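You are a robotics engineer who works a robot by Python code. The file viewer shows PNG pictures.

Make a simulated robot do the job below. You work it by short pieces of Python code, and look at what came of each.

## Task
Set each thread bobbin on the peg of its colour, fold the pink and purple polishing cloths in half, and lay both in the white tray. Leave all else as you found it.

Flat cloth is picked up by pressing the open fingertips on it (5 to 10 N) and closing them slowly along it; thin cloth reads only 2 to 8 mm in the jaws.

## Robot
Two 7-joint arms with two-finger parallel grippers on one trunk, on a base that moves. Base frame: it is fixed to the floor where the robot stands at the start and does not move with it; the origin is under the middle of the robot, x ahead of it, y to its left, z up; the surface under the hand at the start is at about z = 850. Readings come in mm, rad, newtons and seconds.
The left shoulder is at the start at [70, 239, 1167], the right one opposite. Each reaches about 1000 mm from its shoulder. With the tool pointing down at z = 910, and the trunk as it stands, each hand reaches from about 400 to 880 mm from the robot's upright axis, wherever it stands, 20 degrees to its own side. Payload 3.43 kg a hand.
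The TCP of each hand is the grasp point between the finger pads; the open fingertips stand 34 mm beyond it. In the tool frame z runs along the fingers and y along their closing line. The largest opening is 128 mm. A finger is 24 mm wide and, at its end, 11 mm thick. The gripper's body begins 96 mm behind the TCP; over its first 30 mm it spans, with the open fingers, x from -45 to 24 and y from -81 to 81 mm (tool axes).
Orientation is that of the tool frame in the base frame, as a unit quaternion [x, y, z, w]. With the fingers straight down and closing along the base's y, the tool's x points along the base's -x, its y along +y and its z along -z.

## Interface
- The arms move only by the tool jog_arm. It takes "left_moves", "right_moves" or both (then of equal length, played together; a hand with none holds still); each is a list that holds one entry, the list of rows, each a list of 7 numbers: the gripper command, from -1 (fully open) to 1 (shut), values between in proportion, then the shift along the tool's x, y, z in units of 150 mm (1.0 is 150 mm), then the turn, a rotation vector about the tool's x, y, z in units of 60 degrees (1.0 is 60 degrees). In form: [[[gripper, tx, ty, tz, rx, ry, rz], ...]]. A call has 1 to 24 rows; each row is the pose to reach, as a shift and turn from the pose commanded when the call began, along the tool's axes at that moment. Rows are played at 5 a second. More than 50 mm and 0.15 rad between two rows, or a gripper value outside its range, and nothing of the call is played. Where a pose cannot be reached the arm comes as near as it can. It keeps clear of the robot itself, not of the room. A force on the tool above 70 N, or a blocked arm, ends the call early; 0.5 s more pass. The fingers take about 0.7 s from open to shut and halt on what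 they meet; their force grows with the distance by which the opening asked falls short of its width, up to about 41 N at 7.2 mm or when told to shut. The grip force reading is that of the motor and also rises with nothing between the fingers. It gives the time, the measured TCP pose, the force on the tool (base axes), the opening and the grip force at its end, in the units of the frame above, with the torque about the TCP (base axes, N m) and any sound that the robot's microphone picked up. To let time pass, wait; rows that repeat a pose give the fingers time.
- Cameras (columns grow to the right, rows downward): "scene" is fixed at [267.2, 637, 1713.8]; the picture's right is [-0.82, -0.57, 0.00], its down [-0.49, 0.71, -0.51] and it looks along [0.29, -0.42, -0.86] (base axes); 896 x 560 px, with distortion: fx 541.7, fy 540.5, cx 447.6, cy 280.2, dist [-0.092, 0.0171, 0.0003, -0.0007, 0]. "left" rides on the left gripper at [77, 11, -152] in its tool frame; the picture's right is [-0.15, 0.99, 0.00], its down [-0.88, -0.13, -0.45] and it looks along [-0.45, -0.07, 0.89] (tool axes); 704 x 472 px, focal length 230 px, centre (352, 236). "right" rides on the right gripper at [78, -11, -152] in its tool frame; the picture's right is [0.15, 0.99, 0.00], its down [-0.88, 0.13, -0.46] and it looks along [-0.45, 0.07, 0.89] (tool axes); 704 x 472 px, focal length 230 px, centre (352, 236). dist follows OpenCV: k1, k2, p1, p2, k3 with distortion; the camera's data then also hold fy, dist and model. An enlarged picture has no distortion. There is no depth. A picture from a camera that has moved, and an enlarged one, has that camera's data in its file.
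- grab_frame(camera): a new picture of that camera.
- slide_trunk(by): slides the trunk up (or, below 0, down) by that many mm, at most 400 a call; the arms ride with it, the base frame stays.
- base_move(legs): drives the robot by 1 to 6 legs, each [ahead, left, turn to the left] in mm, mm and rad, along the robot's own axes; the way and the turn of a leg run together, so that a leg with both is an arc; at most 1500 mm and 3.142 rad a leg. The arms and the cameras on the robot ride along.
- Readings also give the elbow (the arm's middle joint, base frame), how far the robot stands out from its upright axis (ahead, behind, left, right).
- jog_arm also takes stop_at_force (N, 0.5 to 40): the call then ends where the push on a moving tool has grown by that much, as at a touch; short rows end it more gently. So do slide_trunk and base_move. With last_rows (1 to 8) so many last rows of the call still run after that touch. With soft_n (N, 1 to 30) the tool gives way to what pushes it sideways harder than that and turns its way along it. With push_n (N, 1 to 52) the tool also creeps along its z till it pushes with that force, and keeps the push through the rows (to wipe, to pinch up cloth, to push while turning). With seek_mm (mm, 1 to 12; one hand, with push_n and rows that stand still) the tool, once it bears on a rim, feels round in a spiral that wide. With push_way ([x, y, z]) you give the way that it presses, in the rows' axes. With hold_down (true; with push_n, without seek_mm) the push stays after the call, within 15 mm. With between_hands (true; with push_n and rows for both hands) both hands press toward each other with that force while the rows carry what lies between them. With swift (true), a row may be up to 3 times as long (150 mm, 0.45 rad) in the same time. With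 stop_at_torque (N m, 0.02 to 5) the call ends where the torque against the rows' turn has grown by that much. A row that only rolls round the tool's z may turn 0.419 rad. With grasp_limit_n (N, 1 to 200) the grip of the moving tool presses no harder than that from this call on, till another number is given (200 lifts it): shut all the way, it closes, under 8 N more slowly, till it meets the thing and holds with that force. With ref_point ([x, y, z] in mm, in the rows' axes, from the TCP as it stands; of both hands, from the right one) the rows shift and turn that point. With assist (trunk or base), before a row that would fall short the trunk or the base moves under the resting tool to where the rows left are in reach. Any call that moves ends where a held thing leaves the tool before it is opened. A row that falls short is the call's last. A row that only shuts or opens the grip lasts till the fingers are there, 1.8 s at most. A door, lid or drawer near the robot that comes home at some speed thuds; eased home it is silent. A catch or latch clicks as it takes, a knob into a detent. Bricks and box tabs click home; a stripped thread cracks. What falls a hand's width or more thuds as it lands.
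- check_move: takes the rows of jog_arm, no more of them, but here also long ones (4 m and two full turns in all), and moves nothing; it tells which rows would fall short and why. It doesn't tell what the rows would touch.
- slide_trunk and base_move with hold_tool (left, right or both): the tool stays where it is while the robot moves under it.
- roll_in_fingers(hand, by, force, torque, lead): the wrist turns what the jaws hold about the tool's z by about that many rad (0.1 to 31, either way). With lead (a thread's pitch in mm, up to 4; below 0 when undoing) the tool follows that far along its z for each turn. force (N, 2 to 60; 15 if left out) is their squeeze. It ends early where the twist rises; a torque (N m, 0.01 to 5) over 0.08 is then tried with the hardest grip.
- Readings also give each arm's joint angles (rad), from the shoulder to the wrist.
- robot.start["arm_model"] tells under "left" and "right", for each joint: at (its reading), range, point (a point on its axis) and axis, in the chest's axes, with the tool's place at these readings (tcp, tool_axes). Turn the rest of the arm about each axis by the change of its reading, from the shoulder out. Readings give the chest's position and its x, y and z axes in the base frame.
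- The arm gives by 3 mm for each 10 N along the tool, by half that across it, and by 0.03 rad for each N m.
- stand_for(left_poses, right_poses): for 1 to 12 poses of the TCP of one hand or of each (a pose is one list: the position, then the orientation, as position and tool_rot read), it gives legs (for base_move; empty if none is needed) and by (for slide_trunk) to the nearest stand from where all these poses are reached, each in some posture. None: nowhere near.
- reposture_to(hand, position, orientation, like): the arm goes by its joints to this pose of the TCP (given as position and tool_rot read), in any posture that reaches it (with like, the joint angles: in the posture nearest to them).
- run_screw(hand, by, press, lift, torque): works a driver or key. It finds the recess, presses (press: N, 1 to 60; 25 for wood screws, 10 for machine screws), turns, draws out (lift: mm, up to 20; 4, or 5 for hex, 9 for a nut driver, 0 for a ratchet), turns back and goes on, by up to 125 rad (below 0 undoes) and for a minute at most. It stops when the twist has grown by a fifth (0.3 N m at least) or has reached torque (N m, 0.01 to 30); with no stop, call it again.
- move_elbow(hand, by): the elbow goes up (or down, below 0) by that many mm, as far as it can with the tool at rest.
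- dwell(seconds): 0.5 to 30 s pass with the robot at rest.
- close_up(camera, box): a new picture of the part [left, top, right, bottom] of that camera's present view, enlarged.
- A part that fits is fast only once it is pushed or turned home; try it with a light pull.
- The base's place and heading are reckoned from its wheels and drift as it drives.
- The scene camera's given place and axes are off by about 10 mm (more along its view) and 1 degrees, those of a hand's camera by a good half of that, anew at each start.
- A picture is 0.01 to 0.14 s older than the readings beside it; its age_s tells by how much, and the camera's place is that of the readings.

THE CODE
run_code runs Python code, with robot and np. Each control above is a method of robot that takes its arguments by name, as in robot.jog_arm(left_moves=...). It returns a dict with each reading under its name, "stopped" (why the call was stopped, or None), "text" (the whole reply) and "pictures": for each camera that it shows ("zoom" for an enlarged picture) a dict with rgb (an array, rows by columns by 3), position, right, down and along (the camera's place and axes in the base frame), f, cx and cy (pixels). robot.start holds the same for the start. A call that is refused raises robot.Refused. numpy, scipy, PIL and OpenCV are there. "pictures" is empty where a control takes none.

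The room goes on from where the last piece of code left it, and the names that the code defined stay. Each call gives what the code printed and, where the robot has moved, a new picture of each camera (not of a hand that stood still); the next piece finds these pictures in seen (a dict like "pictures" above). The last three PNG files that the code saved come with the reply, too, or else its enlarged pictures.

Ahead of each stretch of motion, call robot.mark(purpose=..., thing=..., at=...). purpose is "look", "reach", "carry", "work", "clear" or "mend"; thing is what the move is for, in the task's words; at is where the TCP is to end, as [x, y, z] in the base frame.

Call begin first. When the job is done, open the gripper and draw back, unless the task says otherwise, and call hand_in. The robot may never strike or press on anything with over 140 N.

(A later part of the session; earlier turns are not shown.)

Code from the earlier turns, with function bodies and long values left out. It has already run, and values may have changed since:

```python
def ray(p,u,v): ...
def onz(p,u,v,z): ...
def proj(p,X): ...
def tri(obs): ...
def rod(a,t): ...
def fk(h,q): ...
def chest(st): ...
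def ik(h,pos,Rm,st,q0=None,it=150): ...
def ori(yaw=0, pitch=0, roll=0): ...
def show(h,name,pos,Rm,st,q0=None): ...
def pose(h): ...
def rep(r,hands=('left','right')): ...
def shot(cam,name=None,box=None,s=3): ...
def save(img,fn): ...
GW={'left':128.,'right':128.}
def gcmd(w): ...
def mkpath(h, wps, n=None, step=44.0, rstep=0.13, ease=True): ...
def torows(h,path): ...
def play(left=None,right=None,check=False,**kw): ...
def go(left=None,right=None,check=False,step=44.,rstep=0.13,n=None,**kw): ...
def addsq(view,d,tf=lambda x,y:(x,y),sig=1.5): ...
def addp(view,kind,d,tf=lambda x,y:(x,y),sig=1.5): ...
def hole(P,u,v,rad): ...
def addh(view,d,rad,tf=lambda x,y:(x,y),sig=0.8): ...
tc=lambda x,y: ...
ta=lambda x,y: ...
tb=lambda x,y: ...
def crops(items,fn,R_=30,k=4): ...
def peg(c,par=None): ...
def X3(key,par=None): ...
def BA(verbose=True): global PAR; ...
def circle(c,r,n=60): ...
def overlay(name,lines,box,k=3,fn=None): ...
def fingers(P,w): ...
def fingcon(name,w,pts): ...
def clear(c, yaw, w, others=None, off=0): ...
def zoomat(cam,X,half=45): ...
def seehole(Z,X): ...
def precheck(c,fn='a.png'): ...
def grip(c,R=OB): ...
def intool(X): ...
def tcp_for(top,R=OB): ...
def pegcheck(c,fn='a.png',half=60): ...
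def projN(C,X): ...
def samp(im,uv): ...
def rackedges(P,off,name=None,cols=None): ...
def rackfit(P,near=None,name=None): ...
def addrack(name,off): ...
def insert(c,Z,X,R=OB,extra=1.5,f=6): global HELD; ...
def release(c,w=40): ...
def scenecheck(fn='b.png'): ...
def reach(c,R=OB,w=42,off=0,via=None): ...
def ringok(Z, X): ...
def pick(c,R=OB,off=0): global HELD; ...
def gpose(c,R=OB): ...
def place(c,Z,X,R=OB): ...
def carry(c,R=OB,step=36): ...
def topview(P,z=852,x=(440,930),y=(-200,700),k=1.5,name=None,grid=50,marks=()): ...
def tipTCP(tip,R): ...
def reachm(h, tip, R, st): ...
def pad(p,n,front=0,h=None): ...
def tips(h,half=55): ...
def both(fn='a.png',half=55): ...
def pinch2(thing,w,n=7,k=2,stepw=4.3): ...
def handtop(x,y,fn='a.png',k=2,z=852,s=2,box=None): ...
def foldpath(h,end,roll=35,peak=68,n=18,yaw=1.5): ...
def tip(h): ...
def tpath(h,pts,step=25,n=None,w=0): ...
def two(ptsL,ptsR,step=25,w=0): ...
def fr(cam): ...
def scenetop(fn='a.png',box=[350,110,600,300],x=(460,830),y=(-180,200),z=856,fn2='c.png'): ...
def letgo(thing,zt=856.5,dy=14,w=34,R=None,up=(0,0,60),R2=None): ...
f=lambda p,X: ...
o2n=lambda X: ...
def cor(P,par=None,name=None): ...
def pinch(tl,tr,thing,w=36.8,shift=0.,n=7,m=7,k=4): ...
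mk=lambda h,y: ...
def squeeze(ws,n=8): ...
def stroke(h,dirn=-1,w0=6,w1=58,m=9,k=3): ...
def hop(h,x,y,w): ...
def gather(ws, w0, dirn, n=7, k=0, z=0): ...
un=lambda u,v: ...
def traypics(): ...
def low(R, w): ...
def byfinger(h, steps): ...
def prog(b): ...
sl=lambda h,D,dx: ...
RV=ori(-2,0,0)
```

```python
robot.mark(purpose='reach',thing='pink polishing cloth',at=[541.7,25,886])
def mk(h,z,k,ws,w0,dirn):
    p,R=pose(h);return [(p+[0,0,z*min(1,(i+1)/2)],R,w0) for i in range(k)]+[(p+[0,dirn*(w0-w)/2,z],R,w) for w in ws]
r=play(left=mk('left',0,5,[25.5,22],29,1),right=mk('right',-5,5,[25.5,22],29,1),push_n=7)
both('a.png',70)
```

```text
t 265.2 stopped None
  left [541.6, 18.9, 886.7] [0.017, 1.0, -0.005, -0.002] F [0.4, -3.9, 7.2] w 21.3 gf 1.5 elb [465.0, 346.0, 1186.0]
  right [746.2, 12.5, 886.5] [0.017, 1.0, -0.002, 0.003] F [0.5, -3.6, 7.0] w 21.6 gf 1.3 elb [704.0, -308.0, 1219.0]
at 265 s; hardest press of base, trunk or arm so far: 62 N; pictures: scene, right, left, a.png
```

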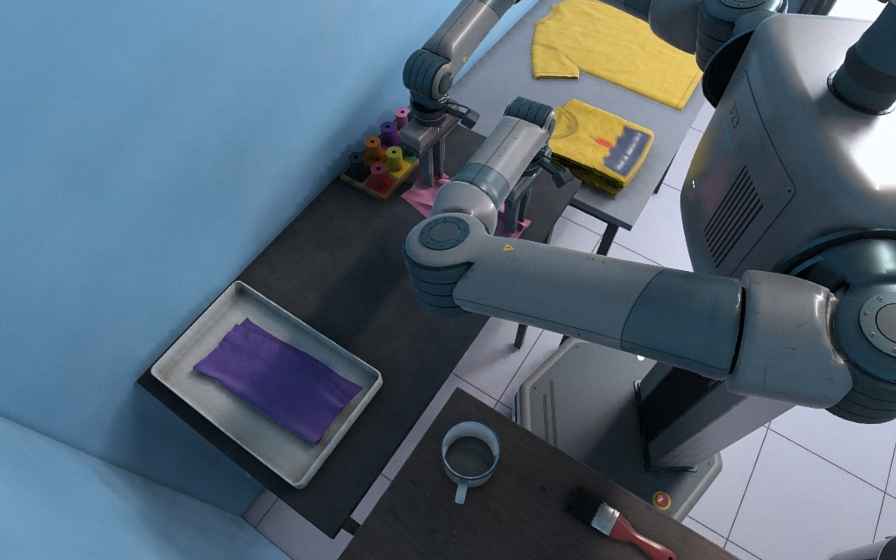

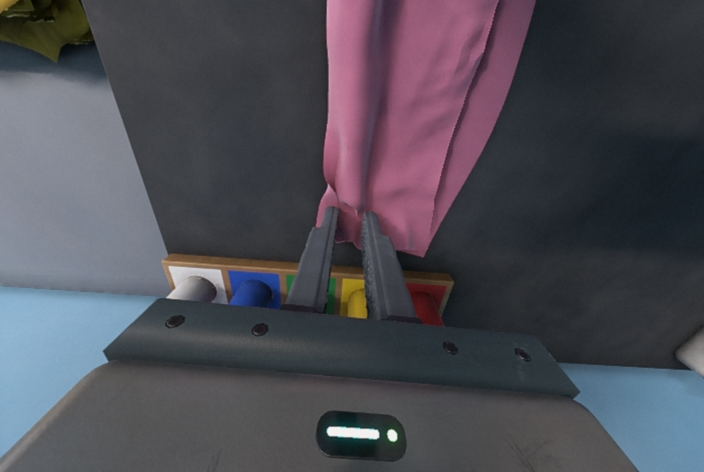

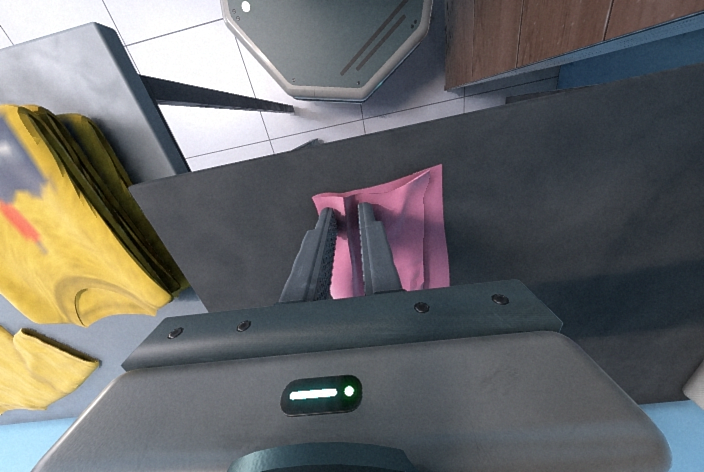

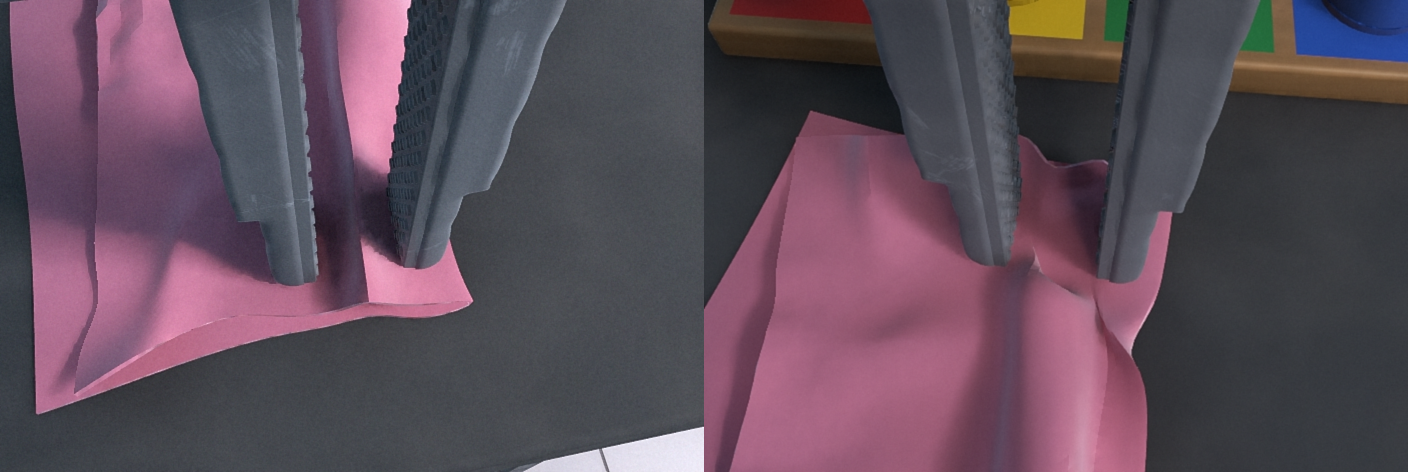

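```python
r=gather([18.3,14.8,11.3,6,0,0],21.5,+0.7,n=8)
both('a.png',70)
```

```text
t 266.8 stopped None
  left [541.4, 26.0, 886.6] [0.018, 1.0, -0.007, 0.0] F [-0.9, -5.4, 9.1] w 5.1 gf 5.5 elb [463.0, 354.0, 1186.0]
  right [745.6, 20.5, 886.6] [0.017, 1.0, -0.004, 0.002] F [-0.1, -4.5, 6.4] w 2.4 gf 40.7 elb [707.0, -300.0, 1217.0]
at 267 s; hardest press of base, trunk or arm so far: 62 N; pictures: scene, right, left, a.png
```

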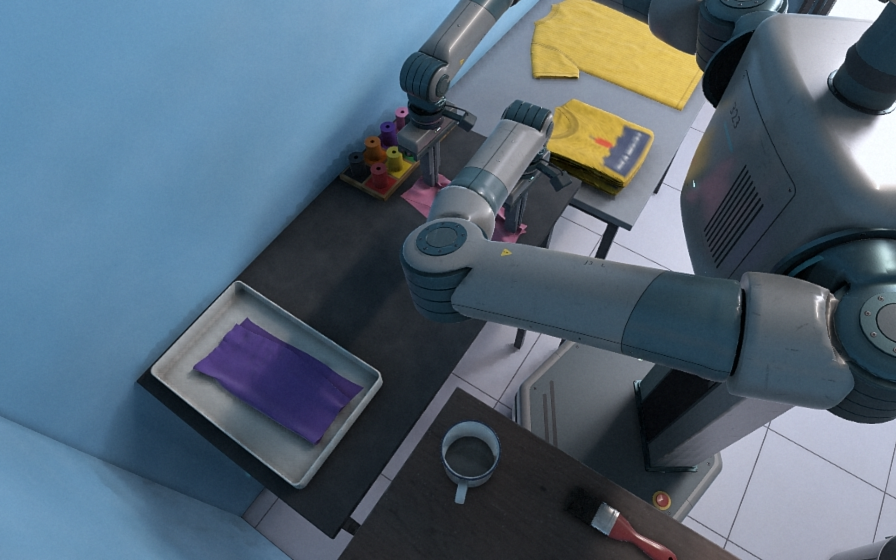

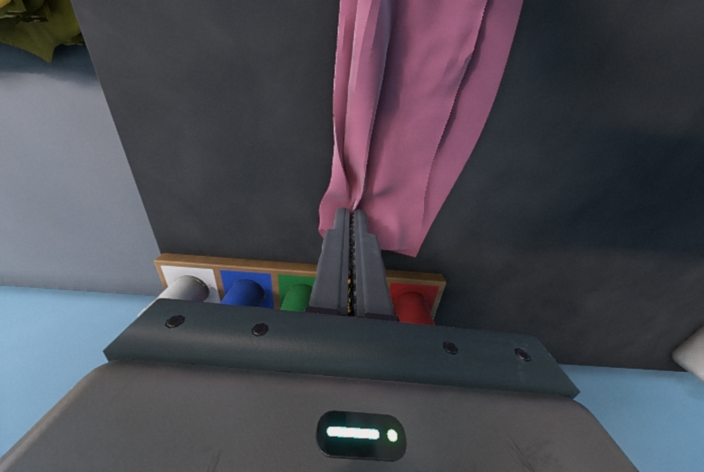

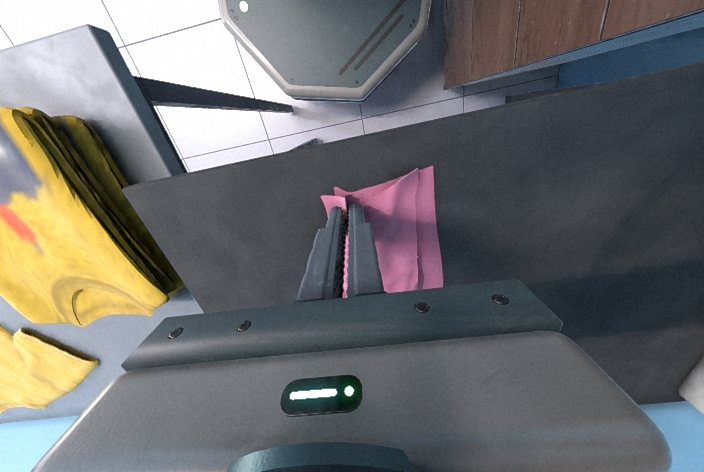

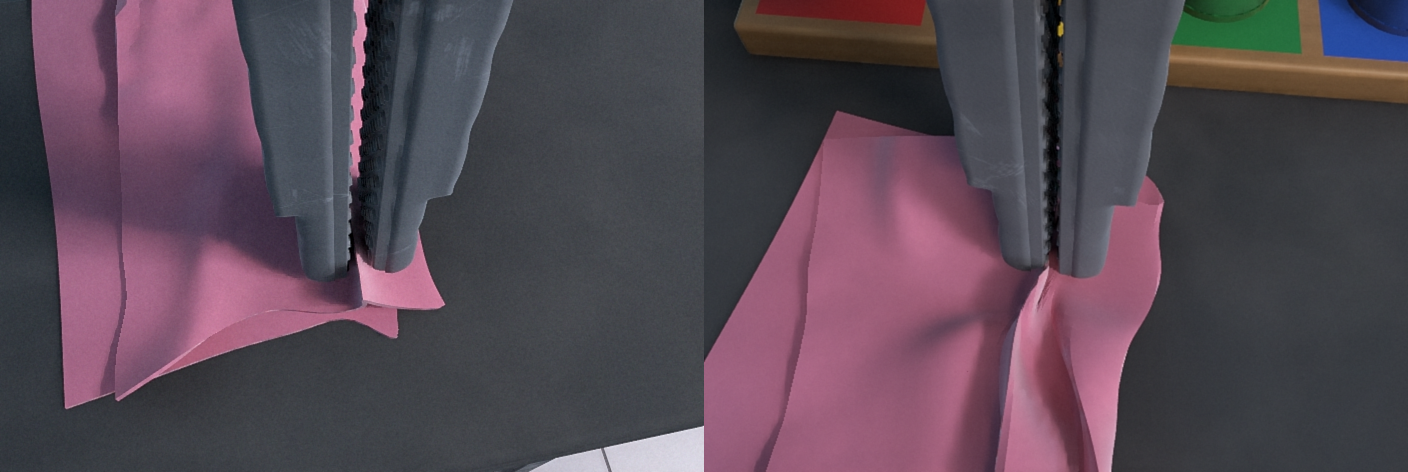

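```python
st=(127.6,27,32.8,1287.5)
Ra=ori(-1,5,10);Rb=ori(0,12,25)
ptsL=[((543,29,866),RV),((548,50,930),Ra),((560,130,1000),Rb)]
ptsR=[((747,24,866),RV),((752,48,930),Ra),((764,132,1000),Rb)]
PL,PR=two(ptsL,ptsR,step=28)
print(len(PL));play(left=PL,right=PR,check=True)
r=squeeze([0,0],n=8)
```

```text
8
every row is in reach
t 267.5 stopped None
  left [541.1, 26.9, 886.6] [0.018, 1.0, -0.006, 0.001] F [0.4, -4.8, 7.5] w 5.1 gf 5.6 elb [463.0, 355.0, 1187.0]
  right [745.7, 21.0, 886.6] [0.017, 1.0, -0.004, 0.001] F [-2.0, -4.7, 8.3] w 2.4 gf 41.3 elb [707.0, -299.0, 1217.0]
at 268 s; hardest press of base, trunk or arm so far: 62 N; pictures: scene
```

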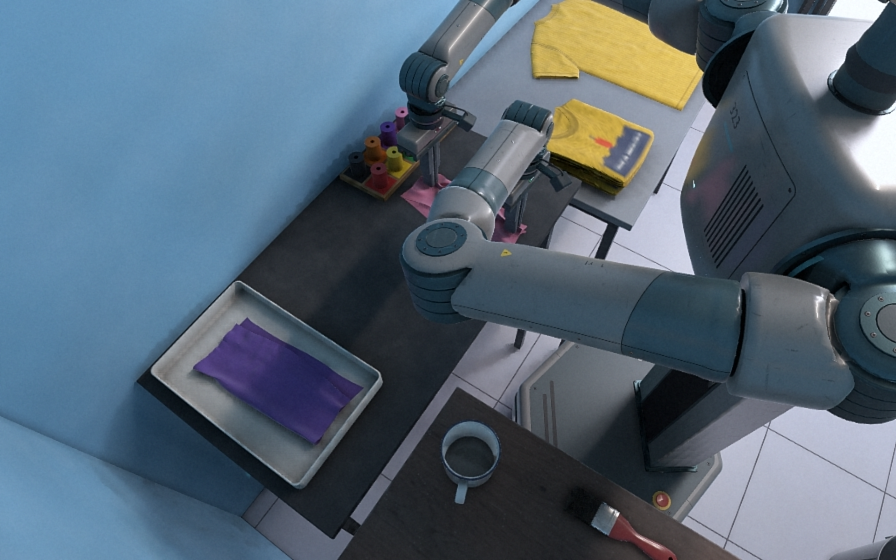

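```python
print(r['text'])
print(torows('left',[(*pose('left'),0)]))
both('a.png',40)
```

```text
clock: 267.5
left_position: [541.1, 26.9, 886.6]
left_tool_rot: [0.018, 1.0, -0.006, 0.001]
left_contact_force: [0.4, -4.8, 7.5]
left_mean force: [0.09, -4.84, 7.8]
left_torque: [-0.02, -0.12, 0.03]
left_gripper_width: 5.1
left_gripper_force: 5.6
left_joint angles: [1.328, -0.267, -1.833, 1.693, 1.309, -1.395, 1.403]
left_elbow: [463.0, 355.0, 1187.0]
right_position: [745.7, 21.0, 886.6]
right_tool_rot: [0.017, 1.0, -0.004, 0.001]
right_contact_force: [-2.0, -4.7, 8.3]
right_mean force: [-1.4, -4.63, 7.73]
right_torque: [-0.14, 0.03, 0.02]
right_gripper_width: 2.4
right_gripper_force: 41.3
right_joint angles: [1.281, 1.018, -1.665, 1.962, -1.852, 1.328, -1.545]
right_elbow: [707.0, -299.0, 1217.0]
left joints allow a turn about the tool's z of: [4.363, -1.92]
right joints allow a turn about the tool's z of: [4.538, -1.396]
trunk travel left (down, up): [-772.0, 168.0]
robot x, y, heading: [127.5, 27.0, 0.572]
stands out: [580.0, 300.0, 310.0, 660.0]
chest position: [131.4, 23.4, 1291.8]
chest axes: [[0.8403, 0.5421, -0.0021], [-0.5421, 0.8403, 0.0025], [0.0031, -0.0009, 1.0]]
hardest press of base, trunk or arm so far: 62 N
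stops so far: 2
[[1.0, 0.0, 0.0, 0.0, 0.0, 0.0, 0.0]]
at 268 s; hardest press of base, trunk or arm so far: 62 N; pictures: a.png
```

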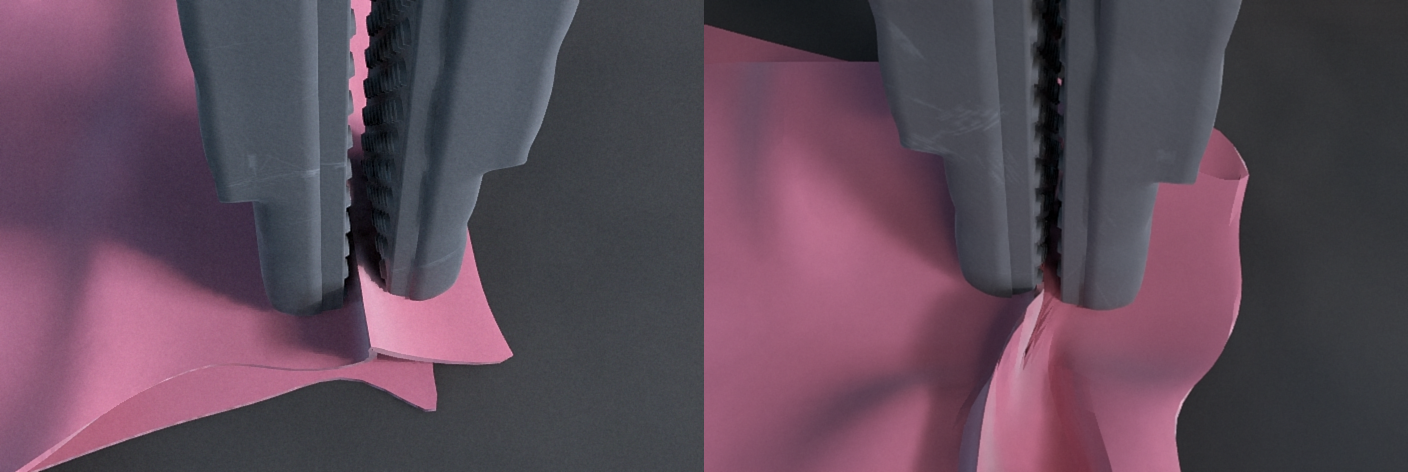

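```python
r=robot.jog_arm(left_moves=[[[1.0,0,0,0,0,0,0]]],grasp_limit_n=200);rep(r,['left','right']);print(r['text'][:400])
```

```text
t 267.8 stopped None
  left [541.1, 26.7, 886.6] [0.018, 1.0, -0.006, 0.001] F [0.1, -3.9, 9.2] w 5.1 gf 5.1 elb [463.0, 354.0, 1187.0]
  right [745.6, 21.0, 886.6] [0.017, 1.0, -0.004, 0.001] F [-1.9, -5.0, 8.3] w 2.4 gf 40.9 elb [707.0, -299.0, 1217.0]
clock: 267.8
left_position: [541.1, 26.7, 886.6]
left_tool_rot: [0.018, 1.0, -0.006, 0.001]
left_contact_force: [0.1, -3.9, 9.2]
left_mean force: [0.19, -3.98, 8.86]
left_torque: [-0.02, -0.1, 0.03]
left_gripper_width: 5.1
left_gripper_force: 5.1
left_joint angles: [1.328, -0.269, -1.833, 1.691, 1.309, -1.396, 1.403]
left_elbow: [463.0, 354.0, 1187.0]
right_position: [745.6, 21.0, 886.6]
right_too
at 268 s; hardest press of base, trunk or arm so far: 62 N; pictures: scene
```

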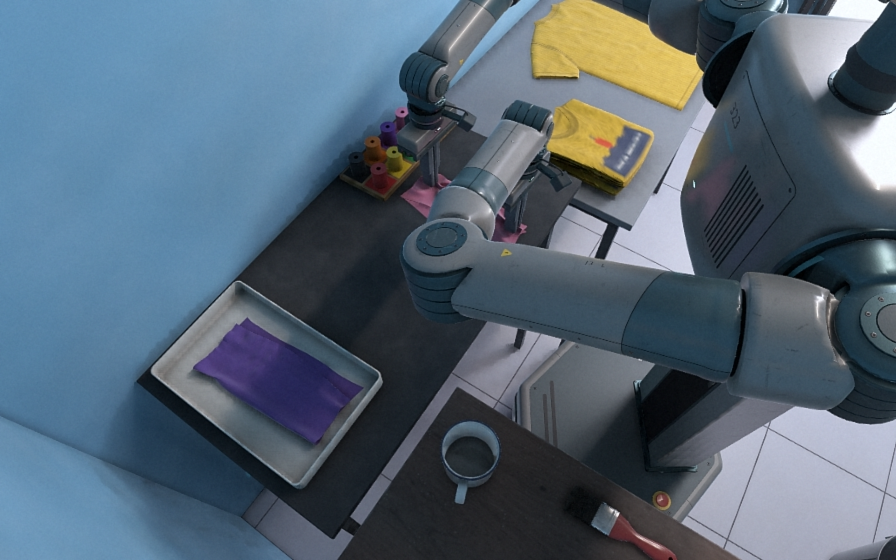

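```python
robot.mark(purpose='carry',thing='pink polishing cloth',at=[541,27,890])
mk=lambda h:[(pose(h)[0]+[0,-0.5,z],pose(h)[1],0) for z in(2,3,3,3)]
r=play(left=mk('left'),right=mk('right'))
both('a.png',40)
```

```text
t 268.9 stopped None
  left [541.4, 28.2, 886.9] [0.017, 1.0, 0.0, 0.0] F [0.0, -1.9, 2.7] w 2.1 gf 41.2 elb [464.0, 353.0, 1188.0]
  right [745.4, 22.2, 887.4] [0.017, 1.0, -0.001, 0.001] F [-0.1, -1.2, 1.9] w 2.1 gf 41.1 elb [707.0, -301.0, 1218.0]
at 269 s; hardest press of base, trunk or arm so far: 62 N; pictures: scene, a.png
```

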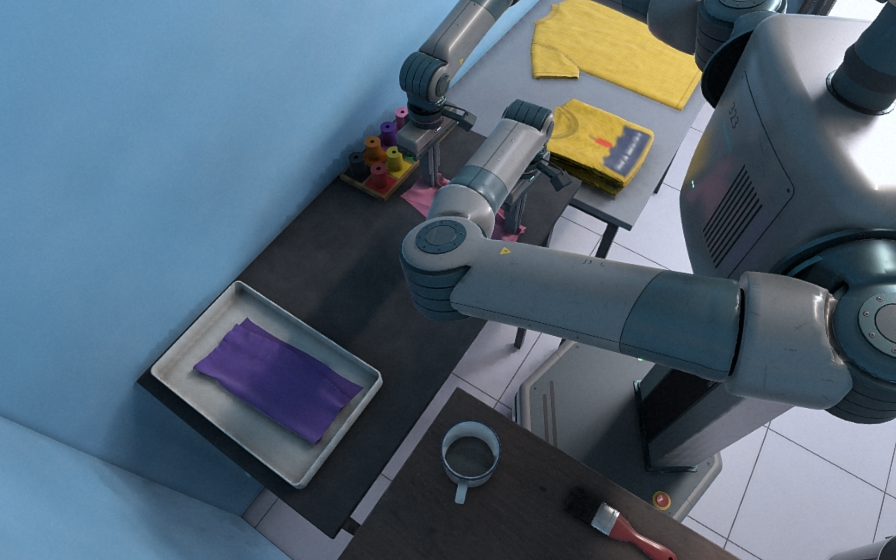

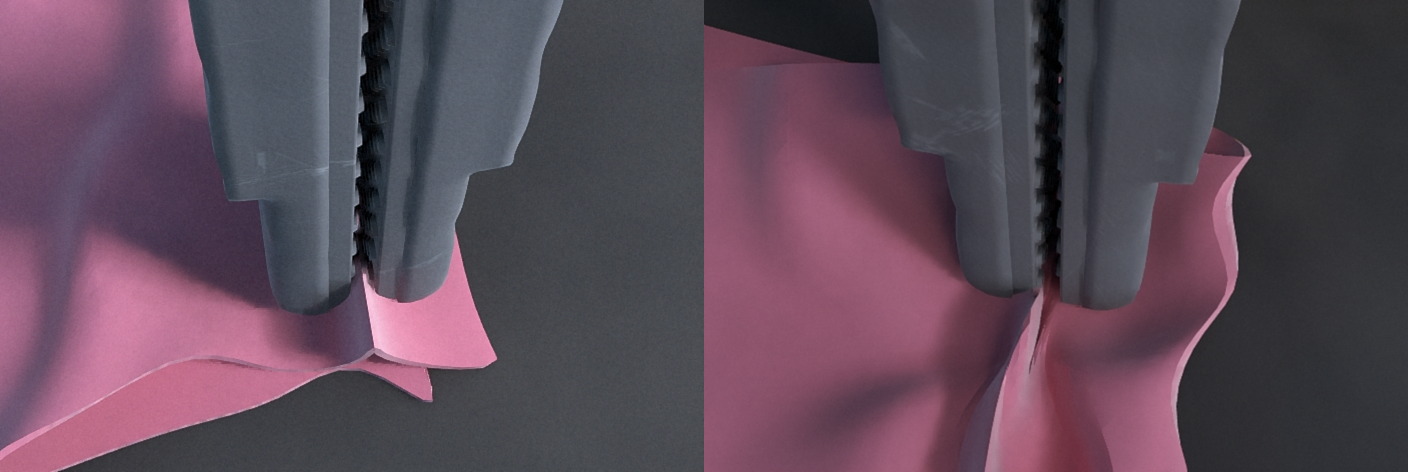

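```python
ptsL=[((542.5,30,866),RV),((548,50,930),Ra),((560,130,1005),Rb)]
ptsR=[((746.5,24.5,866),RV),((752,47,930),Ra),((764,130,1005),Rb)]
PL,PR=two(ptsL,ptsR,step=26)
robot.mark(purpose='carry',thing='pink polishing cloth',at=PL[-1][0].tolist())
r=play(left=PL,right=PR)
print(tip('left'),tip('right'))
both('a.png',130)
save(shot('scene',box=[300,100,580,320],s=4)['rgb'],'c.png')
```

```text
t 271.4 stopped None
  left [553.3, 117.0, 1034.0] [0.024, 0.972, 0.213, 0.099] F [0.0, -1.2, 0.8] w 2.1 gf 41.4 elb [476.0, 347.0, 1329.0]
  right [758.0, 114.6, 1034.7] [0.021, 0.971, 0.217, 0.101] F [-0.7, -1.2, 0.2] w 2.1 gf 40.7 elb [703.0, -322.0, 1255.0]
[ 560.2  130.9 1003.7] [ 765.   128.8 1004.6]
at 274 s; hardest press of base, trunk or arm so far: 62 N; pictures: scene, right, left, a.png, c.png
```

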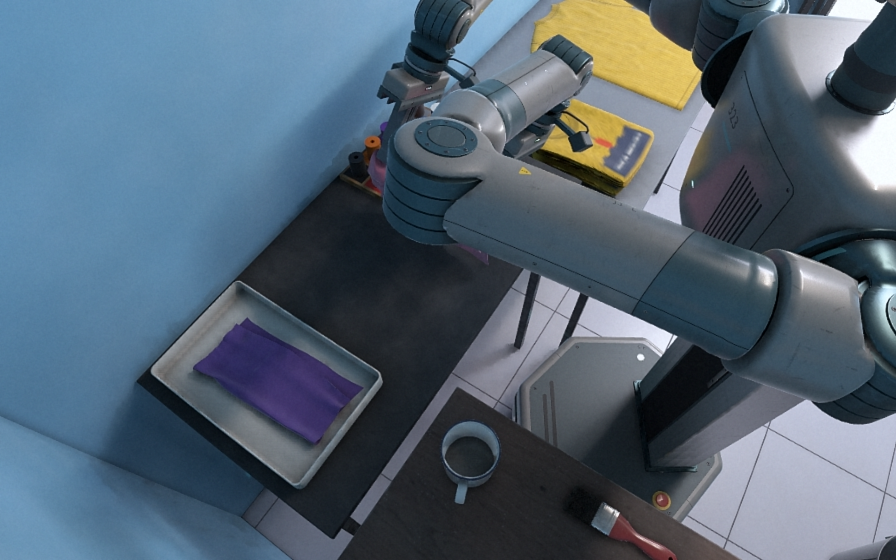

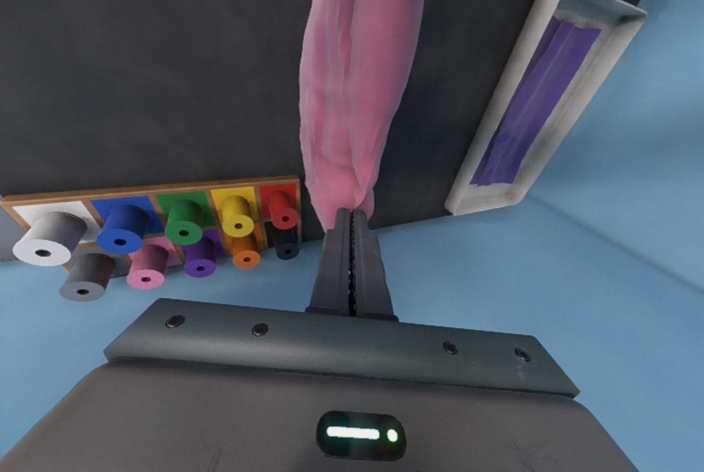

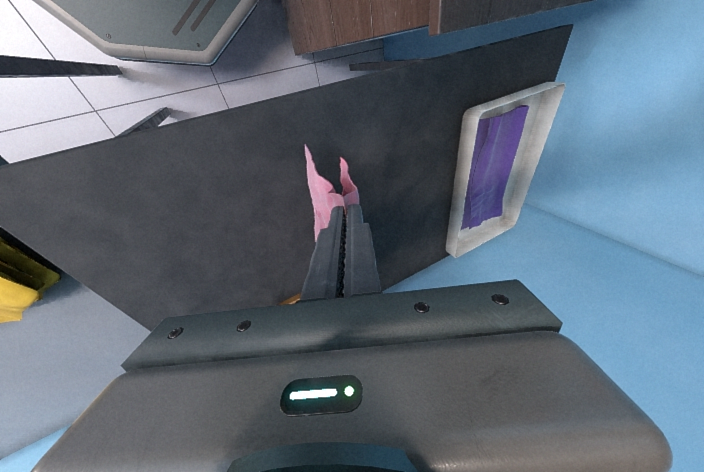

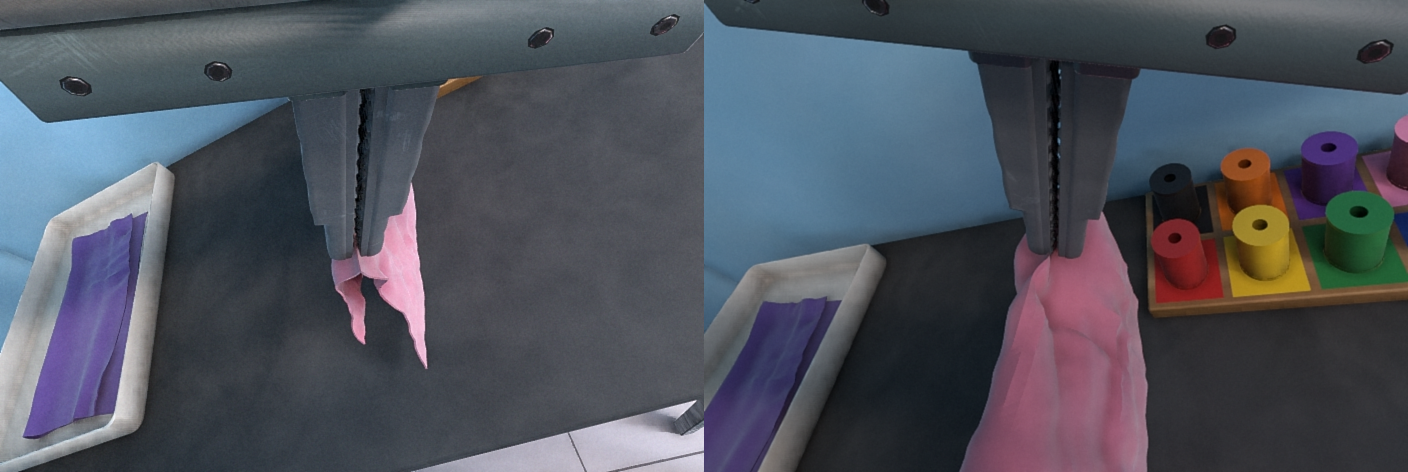

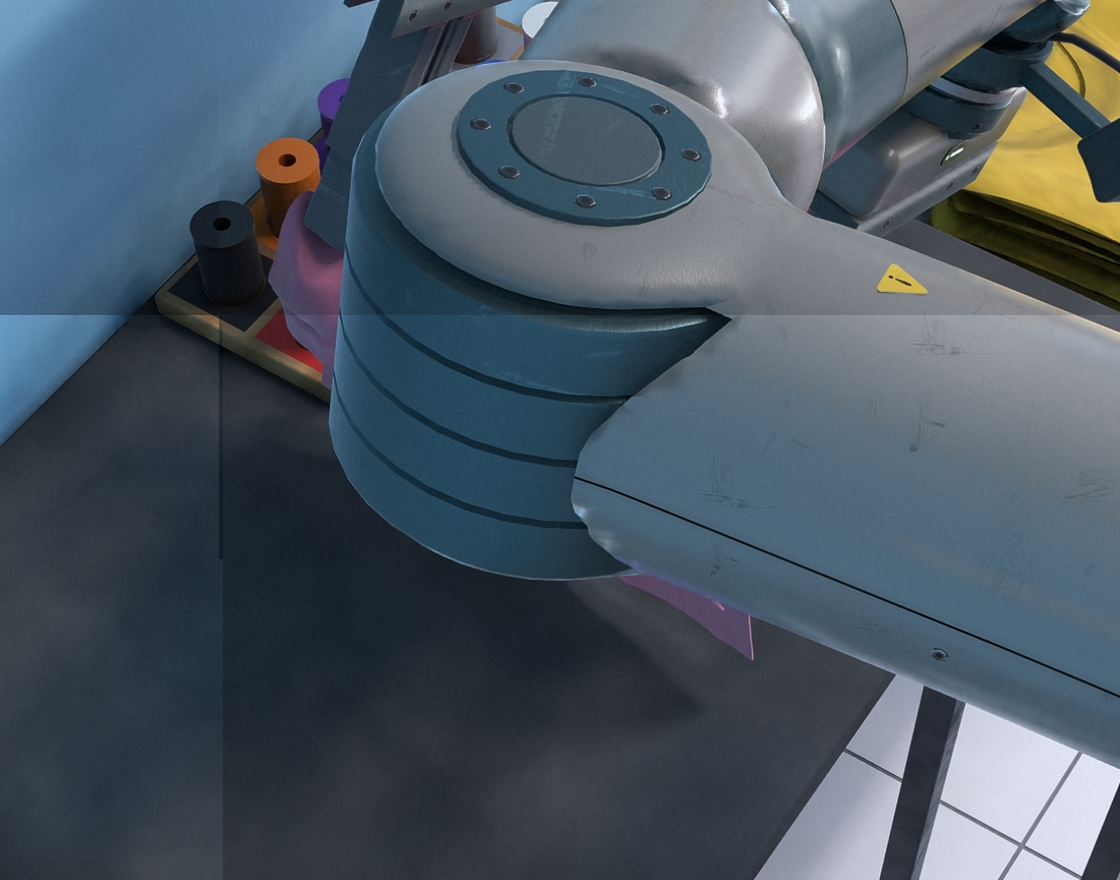

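```python
L=shot('left',box=[250,110,430,260],s=5,name='Lh');S=shot('scene',box=[420,200,540,300],s=6,name='Sh')
save(L['rgb'],'a.png');save(S['rgb'],'b.png')
Rr=shot('right',box=[250,0,470,260],s=4,name='Rh');save(Rr['rgb'],'c.png')
```

```text
at 274 s; hardest press of base, trunk or arm so far: 62 N; pictures: a.png, b.png, c.png
```

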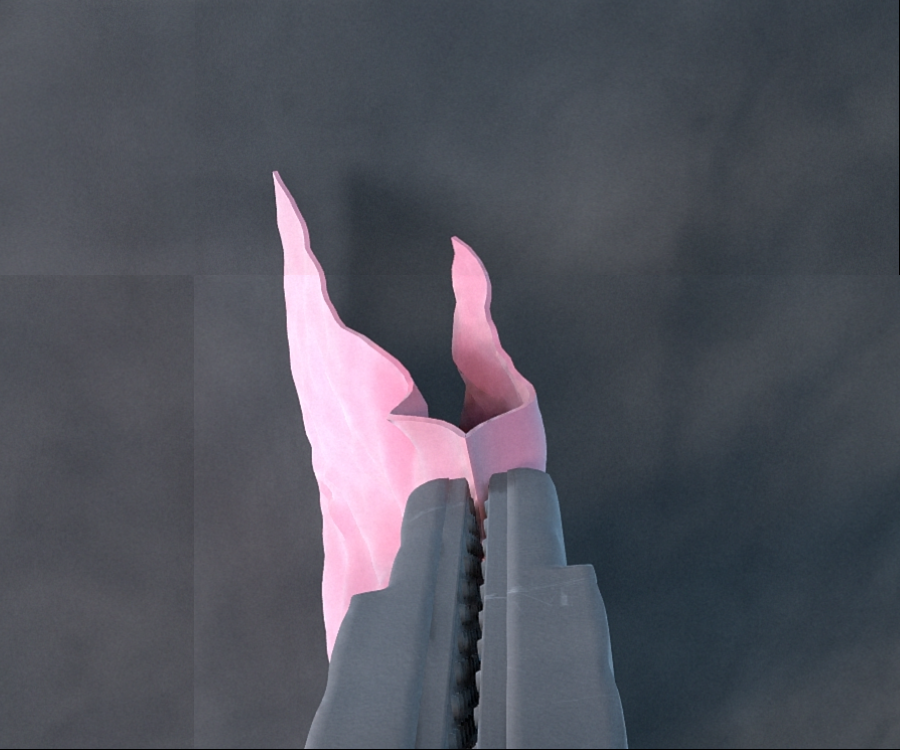

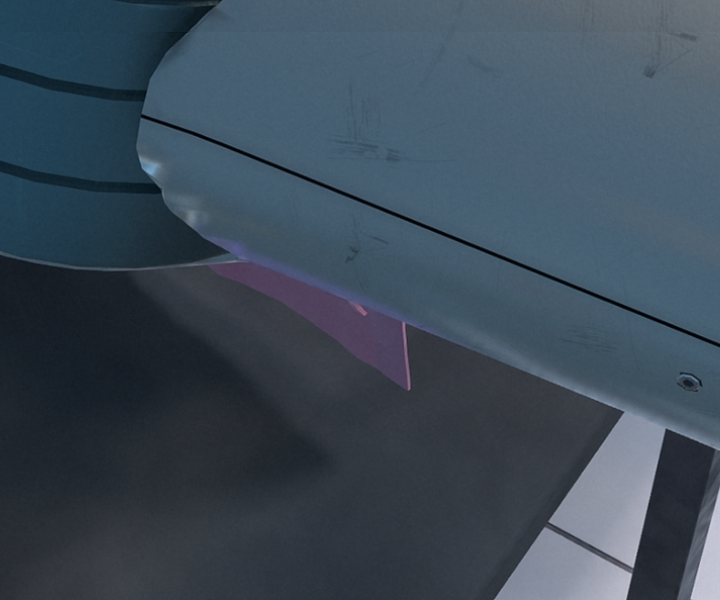

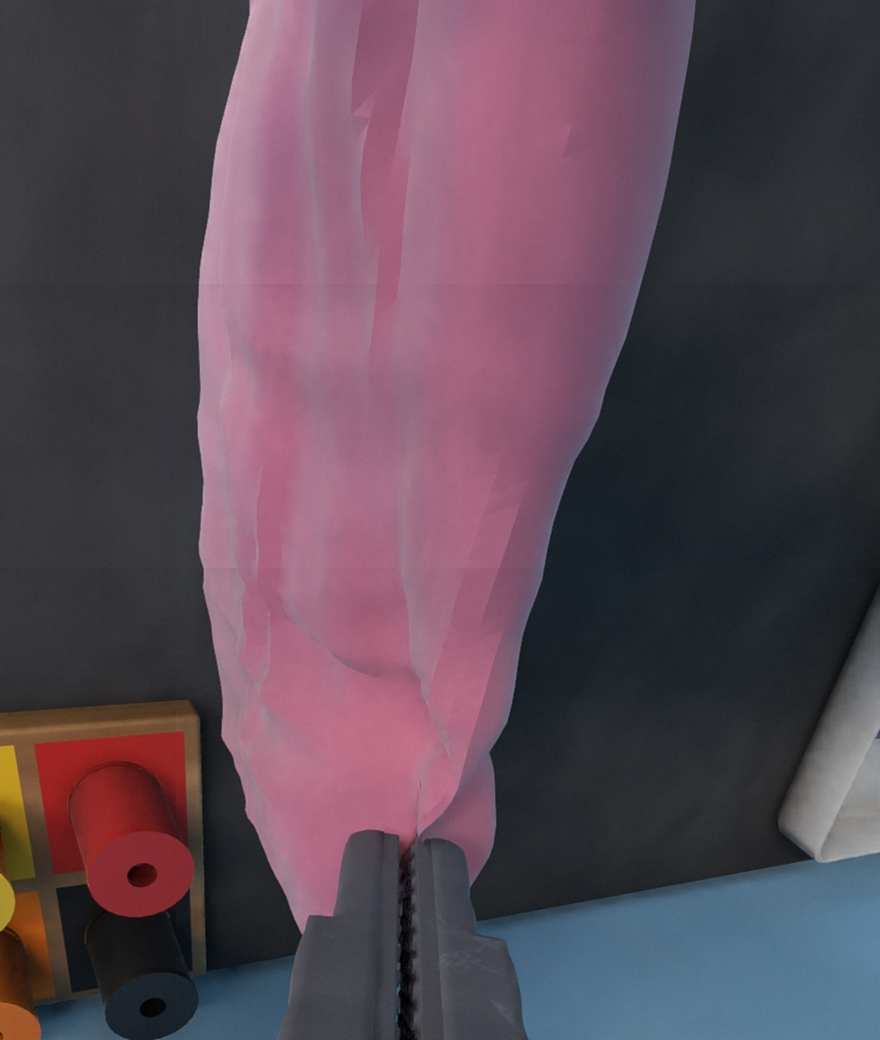

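```python
CL,CS=cor(L),cor(S)
print('bottom corner',tri([(CL,275,172),(CS,408,389)]))
print('top corner',tri([(CL,455,237),(CS,364,314)]))
print(tip('left'))
def onx(C,u,v,x):
    o,d=ray(C,u,v);return o+d*(x-o[0])/d[0]
for n,(u,v) in dict(ridge=(467,434),crease=(390,416),b1=(426,412),b2=(345,325),t1=(528,402),t2=(490,300)).items():print(n,onx(CL,u,v,535))
```

```text
bottom corner (array([528. , 140.2, 869.5]), [0.2, 0.2])
top corner (array([533.8, 161. , 931.7]), [0.3, 0.3])
[ 560.2  130.9 1003.7]
ridge [ 535.   127.3 1010.7]
crease [535.  119.6 996.4]
b1 [535.  125.  999.3]
b2 [535.  126.3 955.3]
t1 [ 535.   139.8 1008. ]
t2 [535.  153.  965.9]
at 274 s; hardest press of base, trunk or arm so far: 62 N; pictures: none, as the robot has not moved
```

```python
for y,z in((600,1040),(600,1000),(585,970),(575,930),(550,900),(524,868)):
    print(y,z,[(pi,ro,reachm('right',(808,y+3,z),ori(0,pi,ro),st)[0]) for pi in(12,18) for ro in(10,20,30,40)])
Rc=ori(0,15,30)
ptsL=[((578,250,1035),ori(0,13,27)),((600,430,1042),Rc),((604,560,1036),Rc),((604,598,1015),Rc)]
ptsR=[((782.5,249,1035),ori(0,13,27)),((804.5,431,1042),Rc),((808.5,562,1036),Rc),((808.5,600,1015),Rc)]
PL,PR=two(ptsL,ptsR,step=32);print(len(PL))
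r=play(left=PL,right=PR,check=True)
```

```text
600 1040 [(12, 10, -53), (12, 20, -15), (12, 30, 19), (12, 40, 48), (18, 10, -40), (18, 20, -3), (18, 30, 31), (18, 40, 60)]
600 1000 [(12, 10, -53), (12, 20, -16), (12, 30, 17), (12, 40, 44), (18, 10, -40), (18, 20, -4), (18, 30, 29), (18, 40, 56)]
585 970 [(12, 10, -42), (12, 20, -6), (12, 30, 26), (12, 40, 52), (18, 10, -29), (18, 20, 6), (18, 30, 38), (18, 40, 63)]
575 930 [(12, 10, -37), (12, 20, -2), (12, 30, 28), (12, 40, 52), (18, 10, -25), (18, 20, 10), (18, 30, 40), (18, 40, 63)]
550 900 [(12, 10, -21), (12, 20, 13), (12, 30, 41), (12, 40, 64), (18, 10, -9), (18, 20, 25), (18, 30, 53), (18, 40, 75)]
524 868 [(12, 10, -6), (12, 20, 26), (12, 30, 53), (12, 40, 73), (18, 10, 7), (18, 20, 39), (18, 30, 65), (18, 40, 85)]
17
every row is in reach
at 274 s; hardest press of base, trunk or arm so far: 62 N; pictures: scene
```

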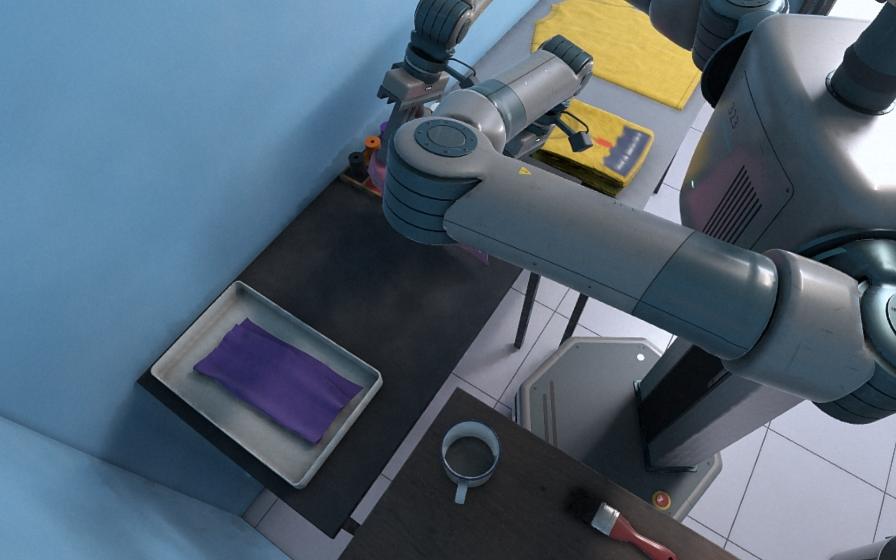

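```python
ptsL=[((578,250,1035),ori(0,13,27)),((600,430,1042),Rc),((604,555,1036),Rc),((604,590,1018),Rc)]
ptsR=[((782.5,249,1035),ori(0,13,27)),((804.5,431,1042),Rc),((808.5,557,1036),Rc),((808.5,592,1018),Rc)]
PL,PR=two(ptsL,ptsR,step=30)
for P,pt in((PL,(604,596,1012)),(PR,(808.5,598,1012))):P.append((tipTCP(np.array(pt,float),Rc),Rc,0))
robot.mark(purpose='carry',thing='pink polishing cloth',at=PL[-1][0].tolist())
r=play(left=PL,right=PR)
print(tip('left'),tip('right'))
def views():
    global L,S,Rr,CL,CS,CR
    L=shot('left',box=[230,80,470,280],s=4);S=shot('scene',box=[110,250,410,510],s=3.5);Rr=shot('right',box=[200,0,520,280],s=3)
    CL,CS,CR=cor(L),cor(S),cor(Rr)
    save(L['rgb'],'a.png');save(S['rgb'],'b.png');save(Rr['rgb'],'c.png')
views()
```

```text
t 278.7 stopped None
  left [593.5, 579.7, 1041.6] [0.033, 0.958, 0.255, 0.13] F [0.6, -1.5, 1.2] w 2.1 gf 40.7 elb [259.0, 638.0, 1352.0]
  right [802.1, 582.3, 1040.6] [0.034, 0.958, 0.255, 0.126] F [-1.1, -0.1, 0.6] w 2.1 gf 40.9 elb [640.0, 140.0, 1247.0]
[ 602.5  596.  1013.2] [ 810.9  598.6 1012.1]
at 280 s; hardest press of base, trunk or arm so far: 62 N; pictures: scene, right, left, a.png, b.png, c.png
```

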